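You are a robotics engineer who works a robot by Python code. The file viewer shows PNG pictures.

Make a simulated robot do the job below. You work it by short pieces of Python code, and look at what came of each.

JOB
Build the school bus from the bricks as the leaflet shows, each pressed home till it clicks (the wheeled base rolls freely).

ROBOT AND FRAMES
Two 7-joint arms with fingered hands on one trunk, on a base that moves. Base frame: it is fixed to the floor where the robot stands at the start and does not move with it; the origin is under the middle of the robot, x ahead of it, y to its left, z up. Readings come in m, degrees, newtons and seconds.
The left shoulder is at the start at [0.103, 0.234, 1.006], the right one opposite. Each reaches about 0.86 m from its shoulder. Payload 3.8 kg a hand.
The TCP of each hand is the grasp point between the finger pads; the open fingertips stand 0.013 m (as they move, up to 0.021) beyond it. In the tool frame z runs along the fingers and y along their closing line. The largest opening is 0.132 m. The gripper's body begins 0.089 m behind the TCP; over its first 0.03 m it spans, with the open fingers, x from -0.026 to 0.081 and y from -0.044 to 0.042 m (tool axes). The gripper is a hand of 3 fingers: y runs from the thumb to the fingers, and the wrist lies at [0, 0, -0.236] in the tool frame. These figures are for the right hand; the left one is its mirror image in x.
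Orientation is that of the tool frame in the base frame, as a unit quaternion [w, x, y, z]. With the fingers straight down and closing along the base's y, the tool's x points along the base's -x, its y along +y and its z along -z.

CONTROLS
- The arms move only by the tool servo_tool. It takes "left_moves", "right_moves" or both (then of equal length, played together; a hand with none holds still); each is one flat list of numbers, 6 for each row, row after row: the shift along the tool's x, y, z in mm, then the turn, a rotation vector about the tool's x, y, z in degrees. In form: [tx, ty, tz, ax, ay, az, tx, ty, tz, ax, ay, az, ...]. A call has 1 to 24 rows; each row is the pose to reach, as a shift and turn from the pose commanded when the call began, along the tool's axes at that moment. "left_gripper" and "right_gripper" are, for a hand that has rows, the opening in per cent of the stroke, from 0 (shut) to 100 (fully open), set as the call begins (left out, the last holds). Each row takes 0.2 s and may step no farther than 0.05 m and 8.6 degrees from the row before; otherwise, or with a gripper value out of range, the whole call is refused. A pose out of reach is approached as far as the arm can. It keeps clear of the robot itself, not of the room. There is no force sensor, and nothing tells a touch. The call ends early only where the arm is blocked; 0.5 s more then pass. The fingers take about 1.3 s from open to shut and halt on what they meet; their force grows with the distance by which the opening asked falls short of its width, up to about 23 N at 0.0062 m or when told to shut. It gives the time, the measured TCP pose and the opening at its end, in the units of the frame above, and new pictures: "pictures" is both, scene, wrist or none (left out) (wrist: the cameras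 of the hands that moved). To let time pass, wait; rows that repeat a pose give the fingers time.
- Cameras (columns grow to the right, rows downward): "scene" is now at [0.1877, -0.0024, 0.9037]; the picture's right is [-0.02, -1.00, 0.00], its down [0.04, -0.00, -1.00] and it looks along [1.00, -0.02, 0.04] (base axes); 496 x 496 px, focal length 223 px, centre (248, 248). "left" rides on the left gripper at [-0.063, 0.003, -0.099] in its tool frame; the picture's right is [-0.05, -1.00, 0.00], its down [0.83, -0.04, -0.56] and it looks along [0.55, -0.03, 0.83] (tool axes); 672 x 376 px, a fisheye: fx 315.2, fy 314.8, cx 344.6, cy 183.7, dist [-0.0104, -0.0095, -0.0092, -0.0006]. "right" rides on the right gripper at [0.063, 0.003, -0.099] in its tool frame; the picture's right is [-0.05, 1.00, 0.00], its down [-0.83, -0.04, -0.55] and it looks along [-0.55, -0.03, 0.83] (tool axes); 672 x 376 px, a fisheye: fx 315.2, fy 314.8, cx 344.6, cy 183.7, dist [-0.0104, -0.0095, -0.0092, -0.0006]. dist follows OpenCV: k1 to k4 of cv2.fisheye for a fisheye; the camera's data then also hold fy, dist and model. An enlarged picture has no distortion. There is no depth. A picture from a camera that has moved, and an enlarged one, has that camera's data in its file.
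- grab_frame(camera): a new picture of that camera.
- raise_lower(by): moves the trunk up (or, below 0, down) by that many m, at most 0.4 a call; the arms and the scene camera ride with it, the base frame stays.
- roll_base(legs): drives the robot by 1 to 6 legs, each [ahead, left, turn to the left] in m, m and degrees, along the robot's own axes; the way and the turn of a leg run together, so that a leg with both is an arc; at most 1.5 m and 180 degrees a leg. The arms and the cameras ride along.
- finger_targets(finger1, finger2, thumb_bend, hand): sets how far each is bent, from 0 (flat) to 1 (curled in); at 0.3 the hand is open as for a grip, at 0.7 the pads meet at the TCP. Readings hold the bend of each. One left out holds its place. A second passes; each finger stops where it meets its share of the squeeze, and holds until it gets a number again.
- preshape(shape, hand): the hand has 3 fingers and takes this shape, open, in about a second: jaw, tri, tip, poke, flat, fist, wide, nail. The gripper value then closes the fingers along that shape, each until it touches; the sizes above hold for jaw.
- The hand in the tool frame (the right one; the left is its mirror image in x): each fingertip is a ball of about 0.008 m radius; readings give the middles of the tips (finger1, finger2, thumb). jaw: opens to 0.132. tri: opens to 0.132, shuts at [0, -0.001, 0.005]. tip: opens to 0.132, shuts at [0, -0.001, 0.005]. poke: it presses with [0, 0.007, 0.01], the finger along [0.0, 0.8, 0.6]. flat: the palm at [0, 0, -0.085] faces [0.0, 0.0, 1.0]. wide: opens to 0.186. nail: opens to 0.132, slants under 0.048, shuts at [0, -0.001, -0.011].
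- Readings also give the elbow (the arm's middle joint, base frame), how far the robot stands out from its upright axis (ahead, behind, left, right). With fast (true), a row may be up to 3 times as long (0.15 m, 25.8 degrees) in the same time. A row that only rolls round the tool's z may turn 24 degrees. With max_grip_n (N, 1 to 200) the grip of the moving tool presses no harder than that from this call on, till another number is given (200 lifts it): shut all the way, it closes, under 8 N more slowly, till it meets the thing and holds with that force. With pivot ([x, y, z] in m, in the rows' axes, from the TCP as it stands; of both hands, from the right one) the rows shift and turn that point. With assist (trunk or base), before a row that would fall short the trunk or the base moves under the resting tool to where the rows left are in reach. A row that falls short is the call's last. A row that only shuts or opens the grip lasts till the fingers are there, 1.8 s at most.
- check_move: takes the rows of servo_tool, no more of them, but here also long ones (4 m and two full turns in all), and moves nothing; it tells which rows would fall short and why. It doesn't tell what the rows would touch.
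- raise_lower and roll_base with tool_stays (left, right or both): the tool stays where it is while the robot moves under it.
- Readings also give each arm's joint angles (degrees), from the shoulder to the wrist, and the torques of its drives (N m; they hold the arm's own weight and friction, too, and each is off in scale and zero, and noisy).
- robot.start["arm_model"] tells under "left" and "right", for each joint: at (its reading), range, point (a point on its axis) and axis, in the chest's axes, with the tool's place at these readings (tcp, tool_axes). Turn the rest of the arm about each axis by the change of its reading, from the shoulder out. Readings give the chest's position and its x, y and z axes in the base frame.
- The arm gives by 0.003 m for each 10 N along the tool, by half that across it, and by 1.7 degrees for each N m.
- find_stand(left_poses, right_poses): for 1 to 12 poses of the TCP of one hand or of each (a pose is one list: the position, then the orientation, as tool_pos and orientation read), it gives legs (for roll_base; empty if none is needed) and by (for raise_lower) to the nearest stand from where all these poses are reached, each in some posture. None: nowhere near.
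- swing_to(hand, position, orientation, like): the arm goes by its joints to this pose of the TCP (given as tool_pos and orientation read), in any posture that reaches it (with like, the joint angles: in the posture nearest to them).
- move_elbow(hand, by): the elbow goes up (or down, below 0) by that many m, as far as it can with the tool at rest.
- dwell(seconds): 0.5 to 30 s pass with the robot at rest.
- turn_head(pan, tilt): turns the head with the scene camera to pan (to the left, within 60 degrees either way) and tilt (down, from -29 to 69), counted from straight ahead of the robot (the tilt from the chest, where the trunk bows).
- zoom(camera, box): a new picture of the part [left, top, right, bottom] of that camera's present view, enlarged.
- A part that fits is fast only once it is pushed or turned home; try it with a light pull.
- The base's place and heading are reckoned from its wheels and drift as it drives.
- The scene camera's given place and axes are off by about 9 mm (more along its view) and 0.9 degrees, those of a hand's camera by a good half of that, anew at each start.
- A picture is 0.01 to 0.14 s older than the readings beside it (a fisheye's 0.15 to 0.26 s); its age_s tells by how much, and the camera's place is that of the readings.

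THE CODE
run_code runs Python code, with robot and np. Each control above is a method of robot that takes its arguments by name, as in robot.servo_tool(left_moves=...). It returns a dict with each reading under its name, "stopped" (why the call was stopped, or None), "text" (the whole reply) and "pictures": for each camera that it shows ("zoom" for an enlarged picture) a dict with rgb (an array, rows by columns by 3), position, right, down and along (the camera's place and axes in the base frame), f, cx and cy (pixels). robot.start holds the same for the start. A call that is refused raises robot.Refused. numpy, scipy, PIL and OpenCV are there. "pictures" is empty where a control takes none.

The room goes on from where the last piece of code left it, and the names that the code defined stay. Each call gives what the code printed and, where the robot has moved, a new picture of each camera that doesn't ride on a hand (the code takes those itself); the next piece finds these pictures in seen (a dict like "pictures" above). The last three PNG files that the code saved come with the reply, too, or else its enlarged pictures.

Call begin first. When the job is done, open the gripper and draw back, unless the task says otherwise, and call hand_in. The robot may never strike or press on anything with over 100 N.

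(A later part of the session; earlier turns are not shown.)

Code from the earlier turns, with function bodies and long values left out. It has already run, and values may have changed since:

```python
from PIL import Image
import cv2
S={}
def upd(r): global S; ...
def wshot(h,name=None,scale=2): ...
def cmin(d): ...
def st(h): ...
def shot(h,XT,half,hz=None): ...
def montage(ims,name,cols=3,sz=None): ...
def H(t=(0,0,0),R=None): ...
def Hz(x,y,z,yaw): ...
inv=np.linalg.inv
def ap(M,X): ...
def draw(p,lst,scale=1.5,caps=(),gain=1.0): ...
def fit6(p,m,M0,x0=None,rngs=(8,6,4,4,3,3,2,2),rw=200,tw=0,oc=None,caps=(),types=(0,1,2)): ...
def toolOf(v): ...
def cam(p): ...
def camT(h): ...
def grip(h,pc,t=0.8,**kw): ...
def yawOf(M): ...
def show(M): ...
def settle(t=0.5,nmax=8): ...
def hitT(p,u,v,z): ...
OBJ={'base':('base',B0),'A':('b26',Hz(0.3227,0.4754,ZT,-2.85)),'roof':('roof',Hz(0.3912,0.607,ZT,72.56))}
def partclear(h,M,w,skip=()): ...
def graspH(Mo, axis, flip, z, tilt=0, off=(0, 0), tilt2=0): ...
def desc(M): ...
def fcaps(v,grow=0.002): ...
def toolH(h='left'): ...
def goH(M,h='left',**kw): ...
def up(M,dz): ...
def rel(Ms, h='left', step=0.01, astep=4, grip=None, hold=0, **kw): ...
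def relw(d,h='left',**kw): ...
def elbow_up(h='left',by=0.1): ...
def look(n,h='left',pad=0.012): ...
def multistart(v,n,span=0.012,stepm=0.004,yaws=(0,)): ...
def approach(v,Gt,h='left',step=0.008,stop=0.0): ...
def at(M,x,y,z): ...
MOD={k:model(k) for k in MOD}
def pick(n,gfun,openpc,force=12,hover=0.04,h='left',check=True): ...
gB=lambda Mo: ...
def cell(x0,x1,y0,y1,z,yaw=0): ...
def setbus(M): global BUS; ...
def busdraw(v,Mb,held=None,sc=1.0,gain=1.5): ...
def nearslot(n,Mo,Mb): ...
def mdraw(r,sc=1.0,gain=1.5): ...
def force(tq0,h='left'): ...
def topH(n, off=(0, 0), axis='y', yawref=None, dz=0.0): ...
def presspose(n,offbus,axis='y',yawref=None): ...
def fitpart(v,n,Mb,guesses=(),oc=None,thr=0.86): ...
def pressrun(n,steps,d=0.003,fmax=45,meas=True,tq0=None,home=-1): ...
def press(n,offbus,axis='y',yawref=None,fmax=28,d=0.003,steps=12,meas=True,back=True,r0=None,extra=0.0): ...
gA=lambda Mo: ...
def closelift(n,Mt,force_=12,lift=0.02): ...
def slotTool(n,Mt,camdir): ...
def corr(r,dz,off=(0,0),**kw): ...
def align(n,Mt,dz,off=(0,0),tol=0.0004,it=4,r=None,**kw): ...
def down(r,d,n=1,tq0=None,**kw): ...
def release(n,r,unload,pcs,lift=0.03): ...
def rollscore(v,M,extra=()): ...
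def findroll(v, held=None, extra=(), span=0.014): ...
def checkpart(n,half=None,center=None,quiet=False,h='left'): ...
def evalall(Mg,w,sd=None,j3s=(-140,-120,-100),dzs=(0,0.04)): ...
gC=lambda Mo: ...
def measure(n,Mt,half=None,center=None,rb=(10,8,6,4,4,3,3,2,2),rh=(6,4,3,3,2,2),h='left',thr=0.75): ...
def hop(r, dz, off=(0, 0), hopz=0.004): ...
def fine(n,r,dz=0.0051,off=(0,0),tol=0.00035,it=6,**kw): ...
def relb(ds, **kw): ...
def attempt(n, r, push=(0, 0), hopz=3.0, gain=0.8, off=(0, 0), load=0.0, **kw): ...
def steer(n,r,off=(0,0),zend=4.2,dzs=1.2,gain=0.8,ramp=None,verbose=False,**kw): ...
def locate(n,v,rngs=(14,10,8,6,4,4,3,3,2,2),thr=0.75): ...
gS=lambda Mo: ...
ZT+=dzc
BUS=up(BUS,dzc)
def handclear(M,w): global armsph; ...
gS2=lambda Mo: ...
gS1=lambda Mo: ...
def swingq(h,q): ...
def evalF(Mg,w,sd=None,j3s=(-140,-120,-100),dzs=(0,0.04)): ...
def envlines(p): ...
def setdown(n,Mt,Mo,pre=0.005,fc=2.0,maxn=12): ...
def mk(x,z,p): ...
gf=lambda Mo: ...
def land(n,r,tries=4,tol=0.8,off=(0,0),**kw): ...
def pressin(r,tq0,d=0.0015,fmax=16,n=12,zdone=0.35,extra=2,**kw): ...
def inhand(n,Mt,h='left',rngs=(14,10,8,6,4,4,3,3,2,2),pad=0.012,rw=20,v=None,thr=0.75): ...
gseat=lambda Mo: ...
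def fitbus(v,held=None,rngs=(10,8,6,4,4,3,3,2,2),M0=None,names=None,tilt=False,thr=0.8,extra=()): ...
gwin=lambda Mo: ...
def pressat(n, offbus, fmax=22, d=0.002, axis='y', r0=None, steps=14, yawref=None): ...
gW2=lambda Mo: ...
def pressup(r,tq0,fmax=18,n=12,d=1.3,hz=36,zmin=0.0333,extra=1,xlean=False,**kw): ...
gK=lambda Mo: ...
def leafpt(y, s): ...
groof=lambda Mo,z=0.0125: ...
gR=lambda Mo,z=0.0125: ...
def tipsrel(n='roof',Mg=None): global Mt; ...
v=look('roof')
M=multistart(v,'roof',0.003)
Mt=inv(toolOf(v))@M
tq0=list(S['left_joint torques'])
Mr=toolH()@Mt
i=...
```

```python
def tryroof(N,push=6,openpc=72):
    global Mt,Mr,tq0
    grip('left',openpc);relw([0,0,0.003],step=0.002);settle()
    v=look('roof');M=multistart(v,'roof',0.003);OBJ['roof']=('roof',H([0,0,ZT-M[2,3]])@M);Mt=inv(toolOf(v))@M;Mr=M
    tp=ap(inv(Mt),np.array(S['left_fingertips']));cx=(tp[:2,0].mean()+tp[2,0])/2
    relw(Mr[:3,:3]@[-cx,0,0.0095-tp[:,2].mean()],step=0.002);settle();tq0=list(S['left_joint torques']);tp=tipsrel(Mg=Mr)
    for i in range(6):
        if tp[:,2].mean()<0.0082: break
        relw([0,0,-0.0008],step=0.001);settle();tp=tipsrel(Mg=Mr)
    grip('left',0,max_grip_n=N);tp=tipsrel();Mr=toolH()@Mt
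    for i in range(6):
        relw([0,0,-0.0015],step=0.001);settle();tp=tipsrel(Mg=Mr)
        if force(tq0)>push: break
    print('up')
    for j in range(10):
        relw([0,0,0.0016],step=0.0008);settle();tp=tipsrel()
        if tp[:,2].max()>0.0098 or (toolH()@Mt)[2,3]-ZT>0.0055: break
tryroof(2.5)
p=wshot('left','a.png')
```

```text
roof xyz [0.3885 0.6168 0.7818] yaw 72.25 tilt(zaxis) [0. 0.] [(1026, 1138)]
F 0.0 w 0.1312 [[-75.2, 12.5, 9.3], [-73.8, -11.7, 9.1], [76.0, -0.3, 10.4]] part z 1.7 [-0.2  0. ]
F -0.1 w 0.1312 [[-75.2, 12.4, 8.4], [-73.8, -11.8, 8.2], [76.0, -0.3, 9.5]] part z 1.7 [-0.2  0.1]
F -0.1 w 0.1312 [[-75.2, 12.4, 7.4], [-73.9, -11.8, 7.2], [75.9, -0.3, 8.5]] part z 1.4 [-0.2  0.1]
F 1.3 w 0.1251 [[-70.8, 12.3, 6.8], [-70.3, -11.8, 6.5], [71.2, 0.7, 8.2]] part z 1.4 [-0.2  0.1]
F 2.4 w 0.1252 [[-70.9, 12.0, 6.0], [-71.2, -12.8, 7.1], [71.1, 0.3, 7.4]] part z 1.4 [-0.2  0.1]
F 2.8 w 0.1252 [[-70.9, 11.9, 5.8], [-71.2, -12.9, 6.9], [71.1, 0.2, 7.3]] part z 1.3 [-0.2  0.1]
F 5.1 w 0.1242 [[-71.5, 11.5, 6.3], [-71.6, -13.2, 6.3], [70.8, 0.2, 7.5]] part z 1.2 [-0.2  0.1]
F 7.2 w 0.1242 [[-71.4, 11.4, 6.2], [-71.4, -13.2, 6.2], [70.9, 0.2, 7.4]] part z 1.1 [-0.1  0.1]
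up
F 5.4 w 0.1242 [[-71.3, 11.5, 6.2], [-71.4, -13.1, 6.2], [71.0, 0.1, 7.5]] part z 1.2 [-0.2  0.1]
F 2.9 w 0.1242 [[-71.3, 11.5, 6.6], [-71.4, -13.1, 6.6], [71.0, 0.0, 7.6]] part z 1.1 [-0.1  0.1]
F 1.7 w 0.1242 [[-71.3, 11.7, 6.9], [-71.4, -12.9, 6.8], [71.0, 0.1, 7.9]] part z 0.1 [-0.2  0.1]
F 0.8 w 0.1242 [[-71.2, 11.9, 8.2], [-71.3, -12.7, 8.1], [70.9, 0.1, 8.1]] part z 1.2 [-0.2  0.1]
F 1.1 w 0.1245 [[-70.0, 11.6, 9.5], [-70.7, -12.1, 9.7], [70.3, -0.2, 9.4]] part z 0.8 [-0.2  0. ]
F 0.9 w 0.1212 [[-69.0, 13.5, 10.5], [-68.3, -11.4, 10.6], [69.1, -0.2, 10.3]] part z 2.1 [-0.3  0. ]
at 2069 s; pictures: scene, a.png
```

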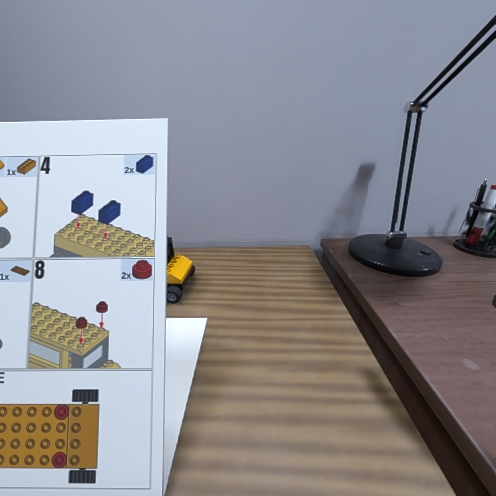

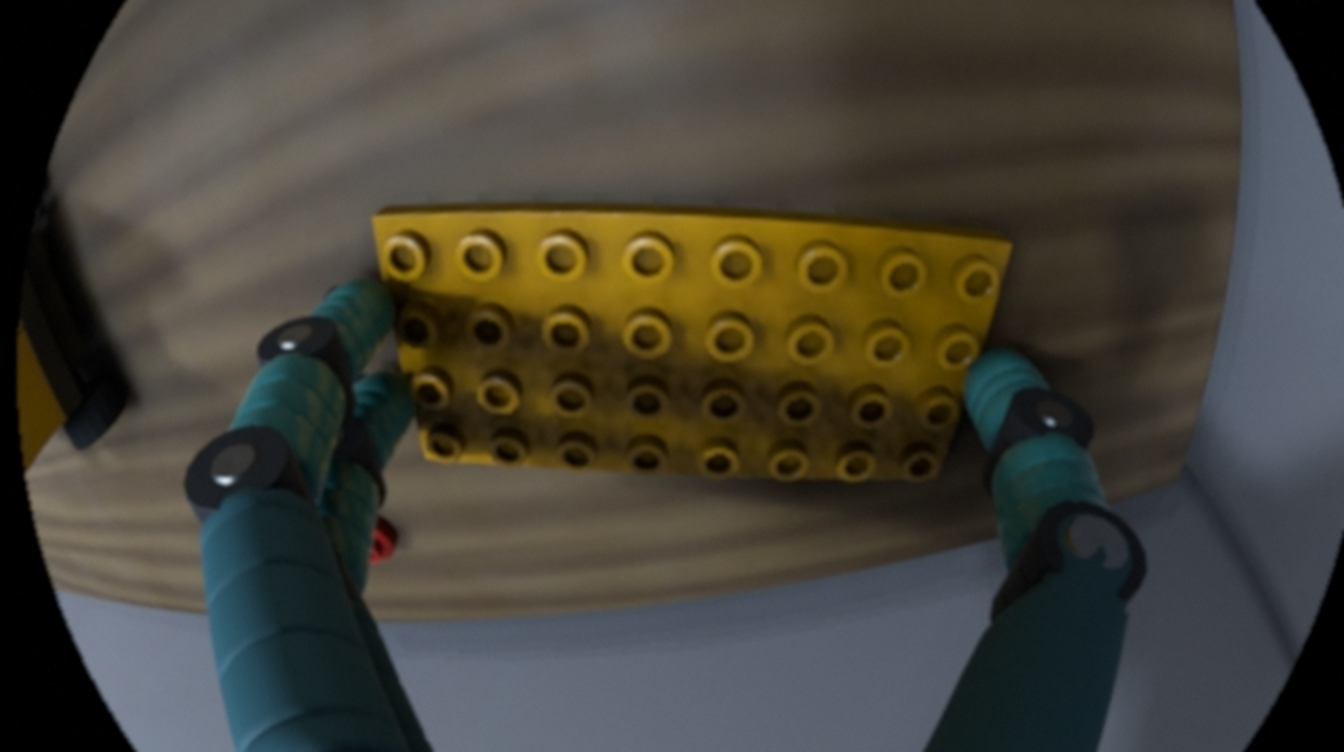

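```python
grip('left',72);relw([0,0,0.05],step=0.01);settle()
v=look('roof');M=multistart(v,'roof',0.003);OBJ['roof']=('roof',H([0,0,ZT-M[2,3]])@M)
upd(robot.preshape(shape='nail',hand='left'));grip('left',44,max_grip_n=6);print(S['left_width'],S['left_fingertips'])
tz=np.array(S['left_fingertips'])[:,2].mean()
# ball centres at height z; nail gap centred (shift 1.5 mm toward the fingers' side)
gN=lambda Mo,z=0.020:graspH(Mo,'y',-1,z,0,off=(-0.032,0),tilt2=-0.4)@H([0,0.0012,0.005-tz])
Gq=gN(OBJ['roof'][1]);print(desc(Gq),evalF(Gq,0.08))
ok=goH(up(Gq,0.04),step=0.02);settle();st('left')
if ok:
    Mt,v=pick('roof',gN,44);tp=ap(inv(Mt),np.array(S['left_fingertips']));print((tp*1000).round(1).tolist())
    v=shot('left',toolH()[:3,3],0.06,0.02)
    montage([draw(v,[(MOD['roof'],inv(camT('left'))@Mt)],1.7,gain=1.2)],'a.png')
```

```text
roof xyz [0.3882 0.6145 0.7797] yaw 72.49 tilt(zaxis) [0. 0.] [(1091, 1153)]
0.0576 [[-0.0123, 0.0361, -0.0039], [0.0117, 0.0366, -0.0033], [0.0002, -0.0375, -0.0047]]
p [0.3797 0.5836 0.7961] z [ 0.01 -0.   -1.  ] cam side [-0.3  -0.95 -0.  ] [(-140, (0.037, 'back'), [106, 80, -140, 71, 135, -46, -10]), (-120, (0.037, 'back'), [95, 84, -120, 71, 121, -52, -4]), (-100, (0.037, 'back'), [82, 86, -100, 72, 112, -57, 0])]
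left T [0.3802 0.5829 0.8361] z [ 0.003 -0.011 -1.   ] yaw -107.8 elb [0.126 0.624 1.223] w 0.0576 q [98.4, 86.5, -120.3, 72.2, 120.7, -55.9, -3.7] ('back', 0.04)
roof xyz [0.3875 0.6132 0.7802] yaw 72.46 tilt(zaxis) [0. 0.] shift mm [-0.7 -1.3  0.1] [(1055, 1110)]
parts ('R2', 0.036)
left T [0.3784 0.5827 0.7974] z [ 0.006  0.    -1.   ] yaw -107.8 elb [0.135 0.615 1.206] w 0.0576 q [96.9, 83.9, -123.8, 71.8, 123.0, -50.4, -4.1] ('back', 0.043)
roof xyz [0.3883 0.6141 0.7811] yaw 72.45 tilt(zaxis) [0. 0.] shift mm [0.8 0.9 1. ] [(976, 1046)]
err in tool mm [ 0.7   1.82 -0.04] [-0.08 -0.11 -0.15]
roof xyz [0.3874 0.6136 0.7806] yaw 72.51 tilt(zaxis) [0. 0.] shift mm [-0.1  0.5  0.5] [(979, 1056)]
err in tool mm [ 0.15 -0.13 -0.12]
[[-44.6, -37.4, 20.0], [-20.6, -38.0, 19.4], [-31.9, 36.2, 20.4]]
at 2090 s; pictures: scene, a.png
```

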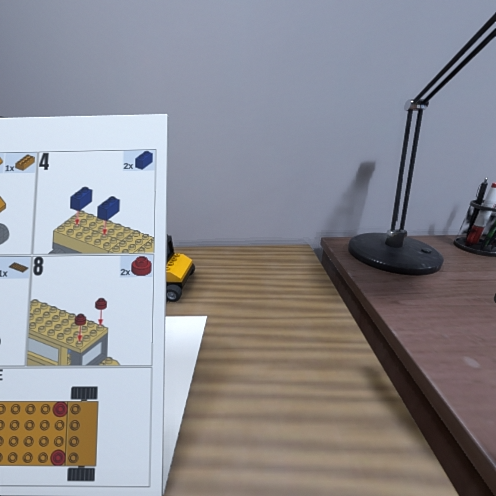

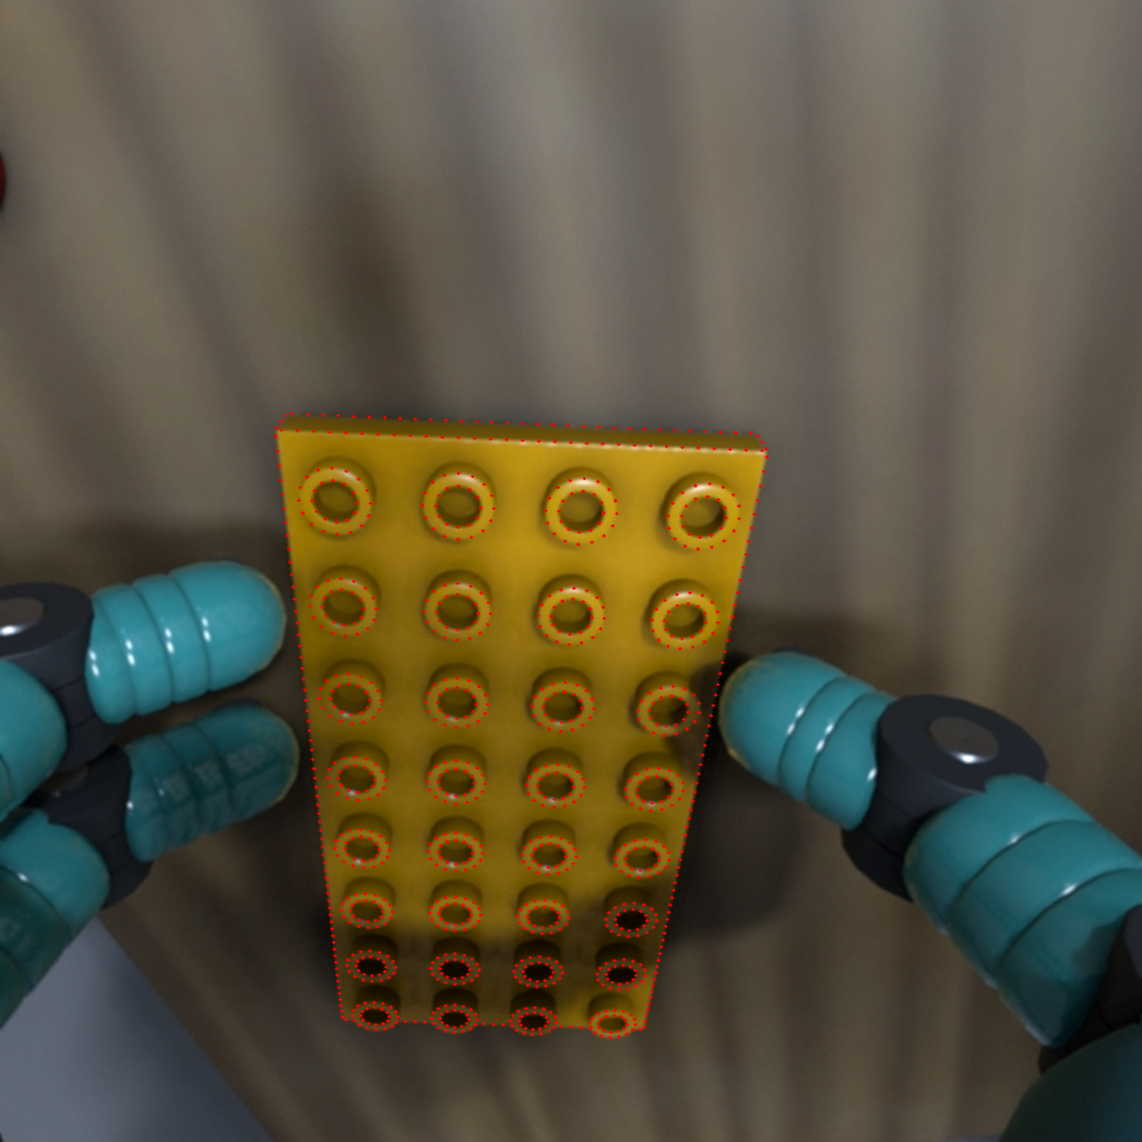

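```python
Mr=toolH()@Mt;relw([0,0,-0.005],step=0.002);settle();tq0=list(S['left_joint torques']);tp=tipsrel(Mg=Mr)
for i in range(10):
    relw([0,0,-0.0012],step=0.001);settle();tp=tipsrel(Mg=Mr)
    if force(tq0)>3.5: break
grip('left',0,max_grip_n=6);tp=tipsrel(Mg=Mr);print(S['left_fingertips'])
print('up')
for j in range(4):
    relw([0,0,0.0025],step=0.0025);settle();tp=tipsrel()
    if tp[:,2].max()>0.018 or (toolH()@Mt)[2,3]-ZT>0.005: break
v=shot('left',toolH()[:3,3],0.06,0.02)
montage([draw(v,[(MOD['roof'],inv(camT('left'))@Mt)],1.7,gain=1.2)],'a.png')
```

```text
F 0.0 w 0.0576 [[-44.7, -38.4, 14.3], [-20.7, -39.0, 13.7], [-32.1, 35.1, 14.8]] part z 0.8 [-0.1 -0. ]
F 0.4 w 0.0576 [[-44.8, -38.5, 13.3], [-20.8, -39.0, 12.7], [-32.1, 35.1, 13.8]] part z 0.6 [-0.1 -0. ]
F -0.3 w 0.0575 [[-44.7, -39.2, 12.3], [-20.7, -39.8, 11.6], [-31.8, 34.8, 14.2]] part z 1.6 [-0.1 -0. ]
F 0.5 w 0.0575 [[-43.6, -38.6, 11.6], [-19.6, -39.2, 10.9], [-31.4, 35.3, 12.6]] part z 1.4 [-0.1 -0.1]
F 0.8 w 0.0576 [[-44.0, -38.3, 11.0], [-20.0, -39.1, 10.4], [-31.4, 35.6, 12.0]] part z 0.7 [-0.1 -0.1]
F 0.5 w 0.0577 [[-43.9, -38.4, 10.2], [-20.4, -37.9, 9.2], [-31.2, 37.2, 11.9]] part z 1.5 [-0.1 -0. ]
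F 3.0 w 0.0576 [[-43.7, -37.6, 8.6], [-20.5, -37.8, 8.3], [-30.9, 37.6, 10.6]] part z 0.9 [-0. -0.]
F 3.1 w 0.0585 [[-44.2, -38.6, 8.7], [-20.5, -37.7, 8.4], [-31.9, 36.3, 10.0]] part z 0.9 [-0.  -0.1]
F 3.9 w 0.0582 [[-43.9, -38.5, 8.4], [-19.7, -38.0, 8.3], [-31.6, 36.4, 9.7]] part z 0.9 [-0.1 -0.1]
F 3.9 w 0.0573 [[-43.7, -36.9, 8.9], [-19.4, -37.5, 8.6], [-30.4, 35.5, 9.7]] part z 0.4 [-0.1 -0.1]
[[-0.0119, 0.0359, -0.0042], [0.0124, 0.0363, -0.0039], [0.0005, -0.0366, -0.0053]]
up
F 1.6 w 0.0574 [[-43.7, -36.6, 9.9], [-19.4, -37.3, 9.5], [-30.5, 35.8, 10.7]] part z 1.5 [-0.1 -0.1]
F 0.9 w 0.055 [[-43.8, -34.6, 13.3], [-19.2, -34.3, 13.7], [-31.5, 34.5, 14.1]] part z 0.6 [-0.2 -0.1]
F 0.8 w 0.055 [[-43.7, -34.5, 13.4], [-19.1, -34.2, 13.8], [-31.6, 34.6, 14.3]] part z 2.6 [-0.1  0. ]
F 0.9 w 0.055 [[-43.7, -34.5, 13.3], [-19.1, -34.2, 13.8], [-31.6, 34.6, 14.2]] part z 4.3 [-0.1  0. ]
at 2116 s; pictures: scene, a.png
```

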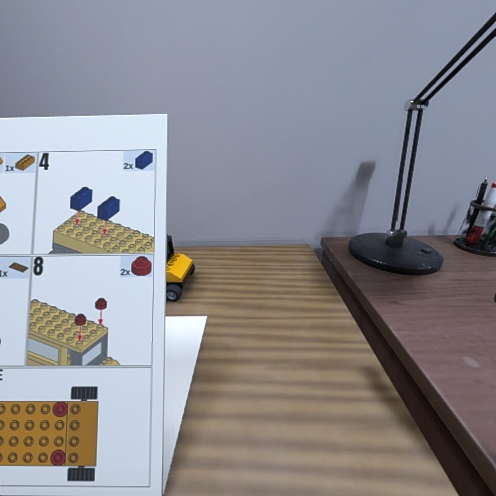

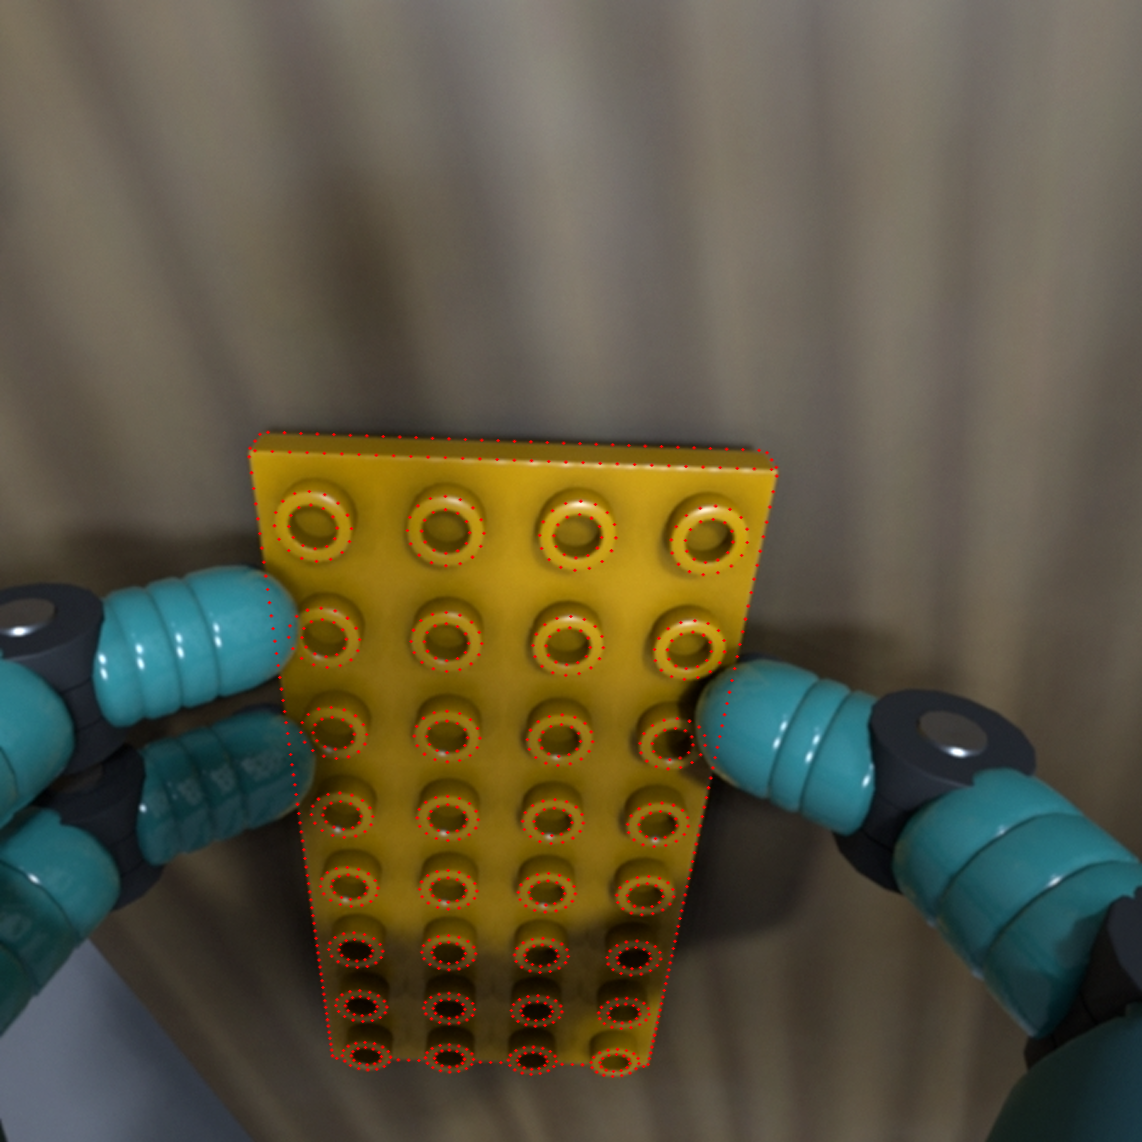

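```python
relw([0,0,0.003],step=0.003);upd(robot.dwell(seconds=8));tp=tipsrel()
rel([H([0,0,-0.008]),H([0,0,0]),H([0.008,0,0]),H([0,0.008,0]),H([0,0,0])],step=0.012);settle();tp=tipsrel()
upd(robot.dwell(seconds=8));tp=tipsrel()
Ts=slotTool('roof',Mt,[0,-1,0]);print(desc(Ts),cmin(partclear('left',Ts,0.06,['roof'])),evalF(Ts,0.07))
```

```text
F -0.1 w 0.0551 [[-43.7, -35.3, 13.5], [-19.6, -33.9, 12.6], [-31.8, 34.4, 14.1]] part z 7.1 [0.9 0.3]
F 0.7 w 0.0551 [[-43.6, -35.3, 13.5], [-19.6, -33.9, 12.6], [-31.8, 34.4, 14.2]] part z 7.6 [0.9 0.2]
F 0.5 w 0.0551 [[-43.6, -35.3, 13.5], [-19.6, -33.9, 12.6], [-31.8, 34.4, 14.2]] part z 7.6 [0.9 0.2]
p [0.3034 0.3457 0.876 ] z [ 0.02  0.01 -1.  ] cam side [-0.09 -1.   -0.01] ('W1', -0.002) [(-140, (0.073, 'leaf'), [129, 69, -140, 103, 114, -47, 54]), (-120, (0.073, 'leaf'), [116, 76, -120, 104, 103, -58, 59]), (-100, (0.073, 'leaf'), [102, 79, -100, 104, 97, -67, 61])]
at 2135 s; pictures: scene, 3732_zoom.png, 3734_zoom.png, 3735_zoom.png
```

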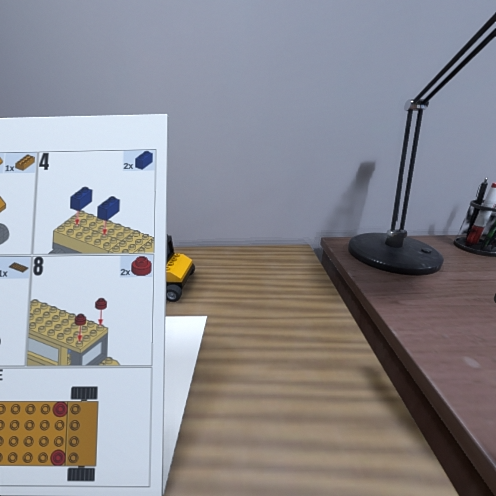

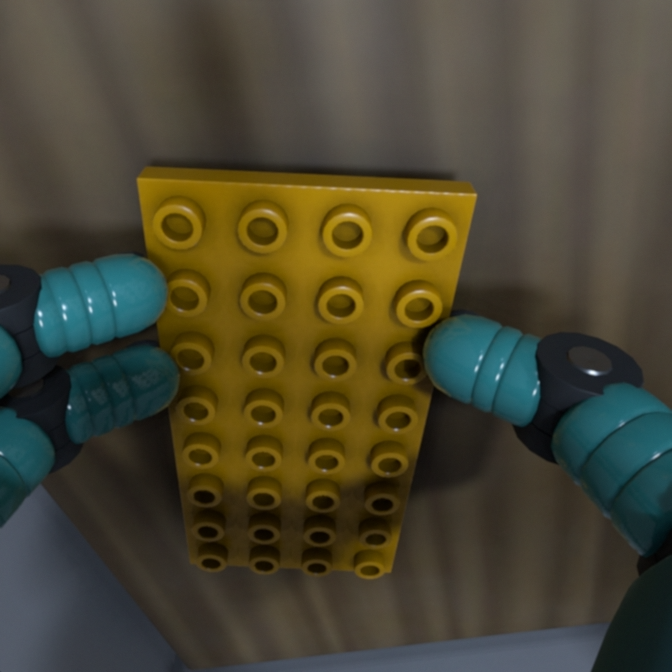

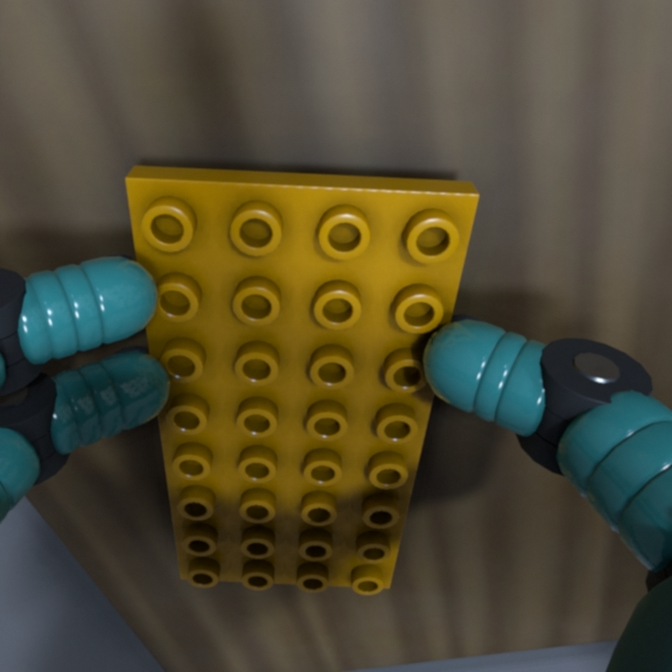

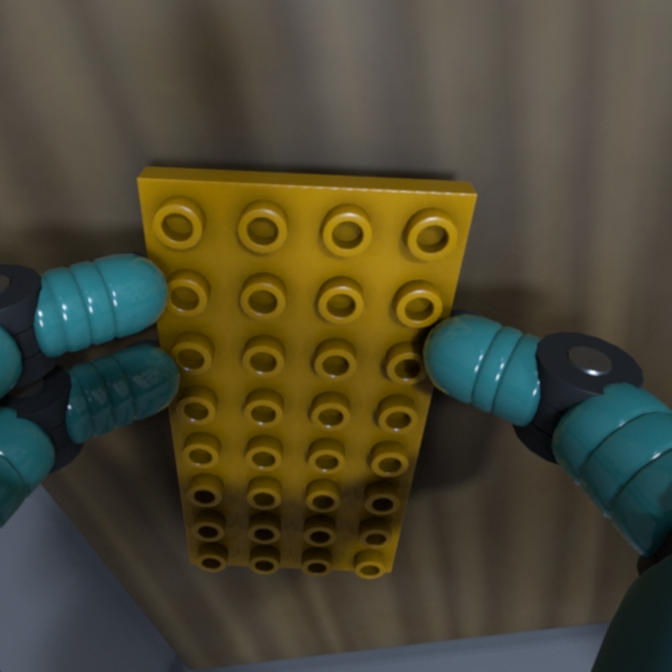

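```python
T1=toolH();Xb=BUS[:3,0]
ok=goH(at(T1,0.37,0.575,0.86),step=0.01) and goH(at(T1,0.345,0.54,0.925),step=0.012);elbow_up();tp=tipsrel()
ok=ok and goH(H(-0.05*Xb)@up(Ts,0.035),step=0.012);settle();st('left')
r=measure('roof',Mt,center=ap(BUS,np.array([[0.01,0,0.06]]))[0],half=0.06)
im1=mdraw(r,1.3,1.2)
Ts=slotTool('roof',r['Mt'],[0,-1,0]);ok=ok and goH(up(Ts,0.022),step=0.008);settle()
kr=dict(center=ap(BUS,np.array([[0.035,0,0.05]]))[0],half=0.055)
r=measure('roof',r['Mt'],**kr)
montage([im1,mdraw(r,1.3,1.2)],'a.png',2)
```

```text
left T [0.3422 0.5395 0.9237] z [ 0.004  0.002 -1.   ] yaw -108.2 elb [0.091 0.641 1.283] w 0.0551 q [130.9, 93.1, -141.0, 89.9, 115.1, -62.2, 8.6] ('left', 0.073)
F 0.6 w 0.0551 [[-43.5, -35.3, 13.6], [-19.5, -33.9, 12.5], [-31.7, 34.4, 14.1]] part z 136.8 [ 0.9 -0.1]
left T [0.3071 0.3962 0.9112] z [ 0.016  0.001 -1.   ] yaw -94.9 elb [0.128 0.587 1.299] w 0.0 q [127.6, 82.1, -131.8, 104.4, 108.9, -57.6, 49.0] ('leaf', 0.076)
roof err mm [-51.87   0.29  30.71] deg [ 0.82 -2.37 -1.36] | slip mm [ 0.6 -1.1 -3.3] deg [-1.   2.2 -1.5] (77, 211) | bus [0.3054 0.3615 0.8128] -94.92 (825, 1163)
roof err mm [-4.37  3.6  20.71] deg [ 0.72  2.58 -0.19] | slip mm [ 2.2 -1.4  0.8] deg [-0.7 -2.2 -0.1] (82, 191) | bus [0.3053 0.3613 0.8129] -94.96 (414, 552)
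at 2151 s; pictures: scene, a.png
```

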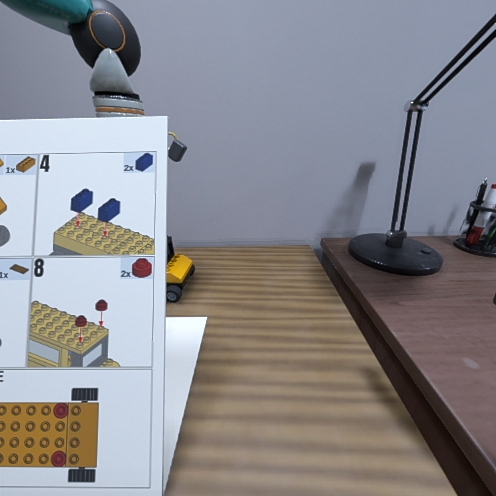

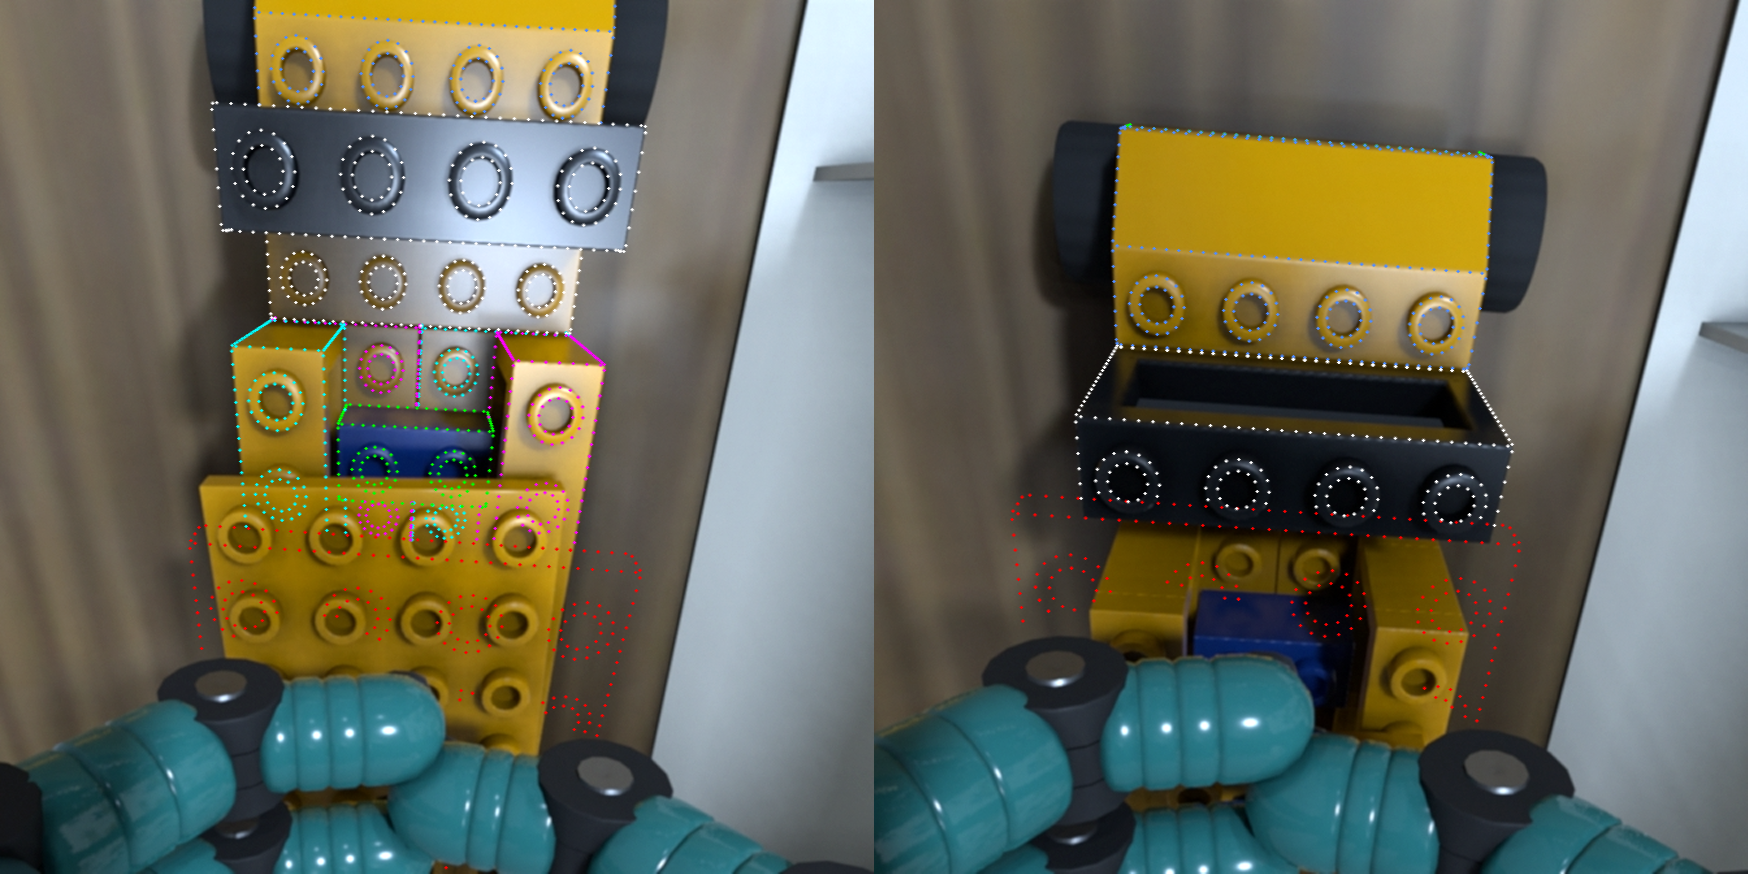

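```python
relw([0,0,0.04],step=0.01);relb([[-55,0,0]],step=0.02);settle();grip('left',100);st('left')
v=shot('left',ap(BUS,np.array([[-0.05,0,0.06]]))[0],0.095,0.02)
Image.fromarray(cv2.resize(v['rgb'],None,fx=1.6,fy=1.6,interpolation=cv2.INTER_CUBIC)).save('a.png')
p=wshot('left','b.png')
```

```text
left T [0.3085 0.3999 0.9421] z [ 0.006  0.052 -0.999] yaw -93.8 elb [0.125 0.589 1.301] w 0.1319 q [129.1, 83.0, -128.2, 103.7, 108.7, -65.4, 50.8] ('leaf', 0.065)
at 2157 s; pictures: scene, a.png, b.png
```

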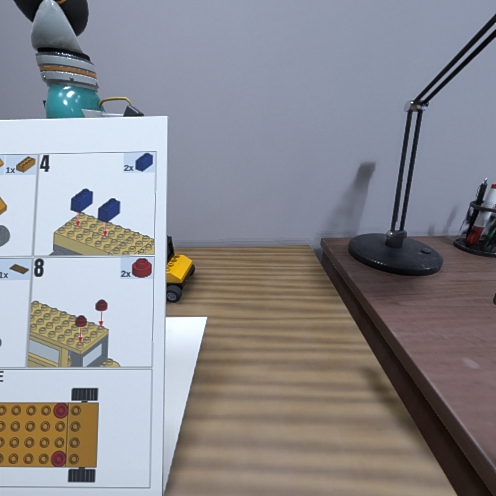

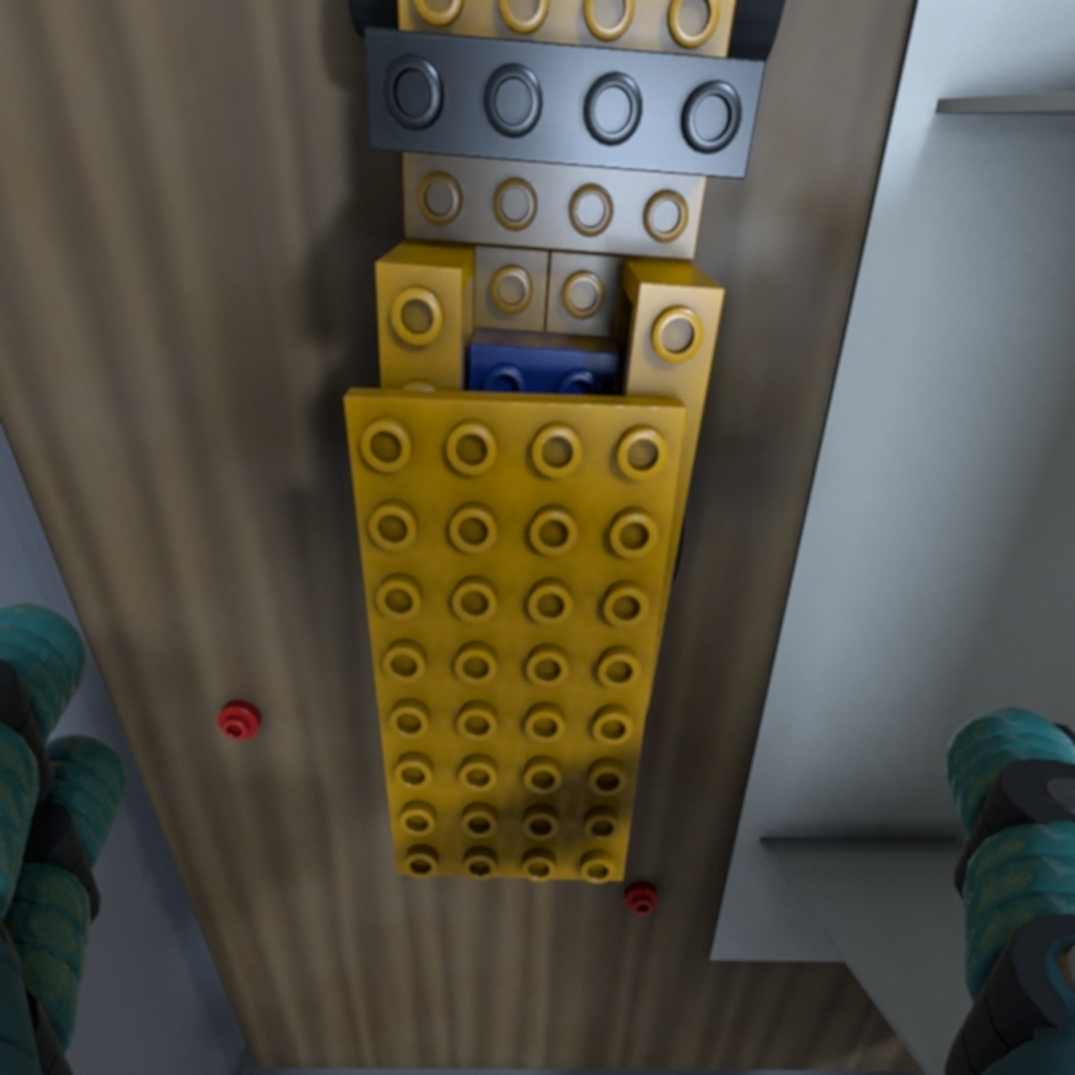

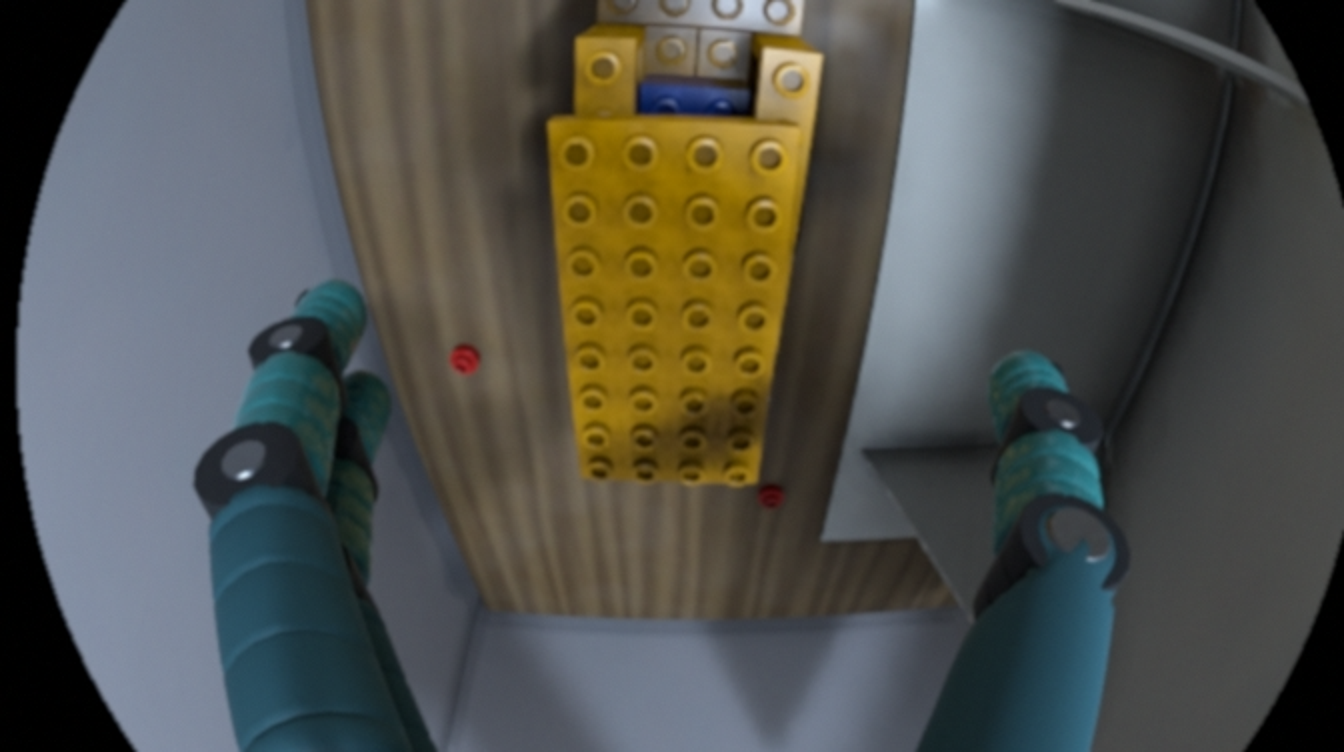

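```python
zs=BUS[2,3]+0.0576+0.0041+0.0105
a=hitT(v,385/1.6,447/1.6,zs);b=hitT(v,643/1.6,456/1.6,zs);c=hitT(v,421/1.6,863/1.6,zs);d=hitT(v,597/1.6,869/1.6,zs)
print(np.linalg.norm(a-b),np.linalg.norm(a-c));cen=(a+b+c+d)/4;dx=(c+d-a-b)
Mg=Hz(cen[0],cen[1],zs-0.0105,np.degrees(np.arctan2(dx[1],dx[0])))
M6,x,q_=fit6(v,MOD['roof'],inv(cam(v))@Mg,rngs=(10,8,6,4,3,2,2),rw=2,caps=fcaps(v));Mro=cam(v)@M6;print(q_,show(Mro))
Mb,qb=fitbus(v,(MOD['roof'],M6),tilt=True);print(qb,show(Mb),'roof in bus',show(inv(Mb)@Mro))
OBJ['roof']=('roof',Mro)
Image.fromarray(busdraw(v,Mb,(MOD['roof'],M6),1.6,1.2)).save('a.png')
```

```text
0.0484939300452507 0.110999415726083
(1060, 1110) xyz [0.3134 0.4272 0.8741] yaw 87.21 tilt(zaxis) [0.26 0.1 ]
(652, 888) xyz [0.3049 0.3602 0.8125] yaw -95.01 tilt(zaxis) [-0.17  0.02] roof in bus xyz [-0.0675  0.0028  0.0616] yaw -177.78 tilt(zaxis) [-0.11  0.42]
at 2157 s; pictures: a.png
```

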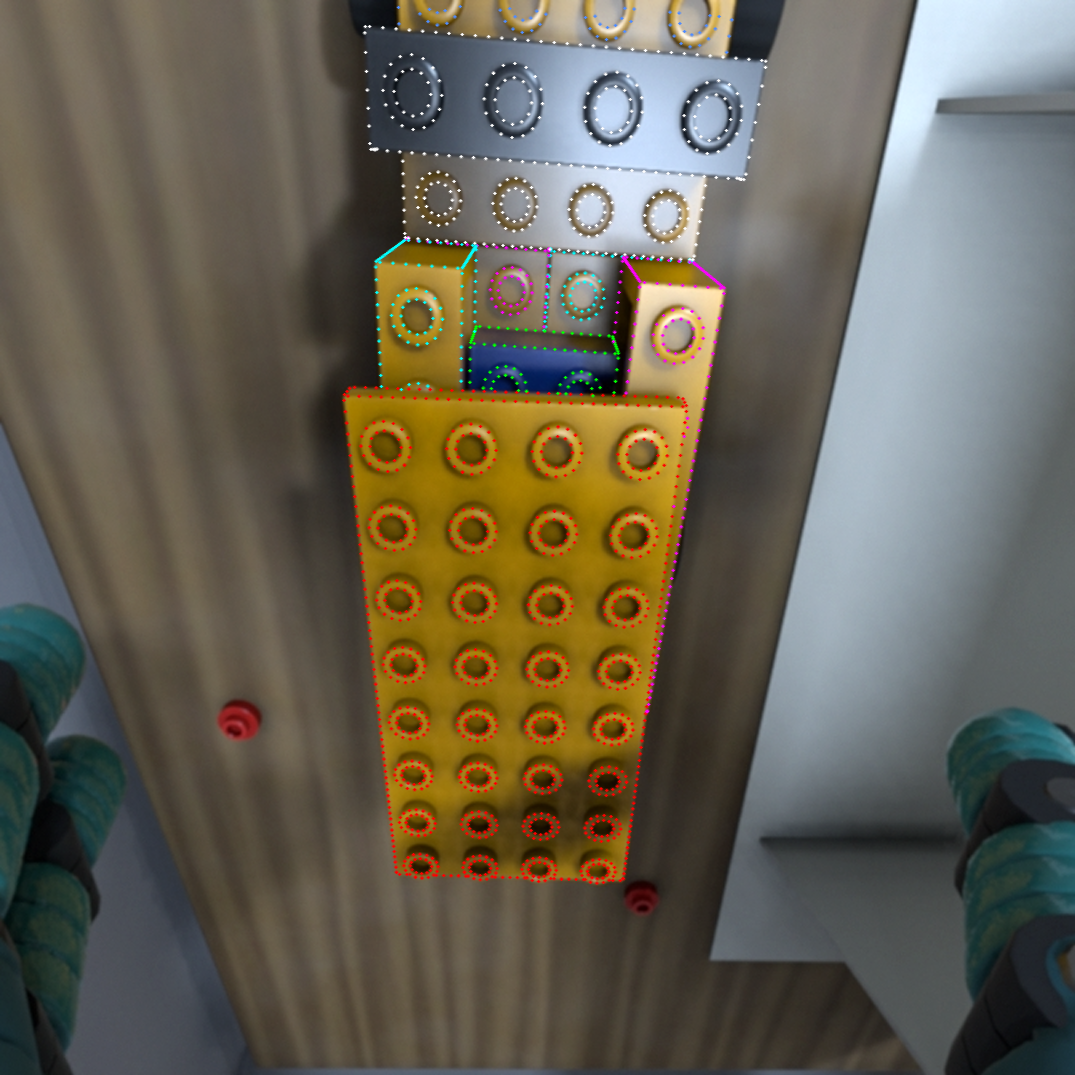

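```python
Mk=Mb.copy();Mk=Hz(Mb[0,3],Mb[1,3],BUS[2,3],yawOf(Mb));setbus(Mk)
upd(robot.preshape(shape='jaw',hand='left'));grip('left',60,max_grip_n=9);print(S['left_width'],S['left_fingertips'])
Mro=Hz(*Mro[:3,3],yawOf(Mro));OBJ['roof']=('roof',Mro)
g2=lambda Mo:graspH(Mo,'y',-1,0.003,0,off=(-0.0195,0),tilt2=-0.7)
def fitroof(Mg):
    v=shot('left',Mg[:3,3],0.076,0.01);M6,x,q_=fit6(v,MOD['roof'],inv(cam(v))@Mg,rngs=(12,8,6,4,3,2,2),rw=2,caps=fcaps(v));M=cam(v)@M6
    print(q_,show(M),(ap(inv(M)@toolOf(v),np.array(S['left_fingertips']))*1000).round(1).tolist());return M,v
goH(up(g2(Mro),0.03),step=0.012);settle();Mro,v=fitroof(Mro);Mro=Hz(*Mro[:3,3],yawOf(Mro))
approach(v,g2(Mro),step=0.005,stop=0.006);Mro,v=fitroof(Mro)
rel(inv(toolOf(v))@g2(Mro),step=0.002);settle();Mro,v=fitroof(Mro);Mt=inv(toolOf(v))@Mro
montage([draw(v,[(MOD['roof'],inv(camT('left'))@Mt)],1.6,gain=1.2)],'a.png')
```

```text
0.0801 [[-0.012, 0.047, 0.0054], [0.0124, 0.0471, 0.005], [0.0, -0.0479, 0.0039]]
(1042, 1109) xyz [0.3141 0.4285 0.8739] yaw 87.27 tilt(zaxis) [0.23 0.02] [[-30.8, -47.6, 29.8], [-6.4, -47.7, 30.2], [-19.0, 47.3, 29.8]]
(1038, 1105) xyz [0.3135 0.4276 0.8737] yaw 87.23 tilt(zaxis) [0.19 0.02] [[-31.5, -46.9, 10.0], [-7.1, -46.9, 10.3], [-19.7, 48.1, 10.0]]
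(1038, 1102) xyz [0.3132 0.4274 0.8743] yaw 87.23 tilt(zaxis) [0.21 0.09] [[-31.4, -47.7, 4.6], [-7.0, -47.8, 5.2], [-19.5, 47.2, 4.8]]
at 2169 s; pictures: scene, a.png
```

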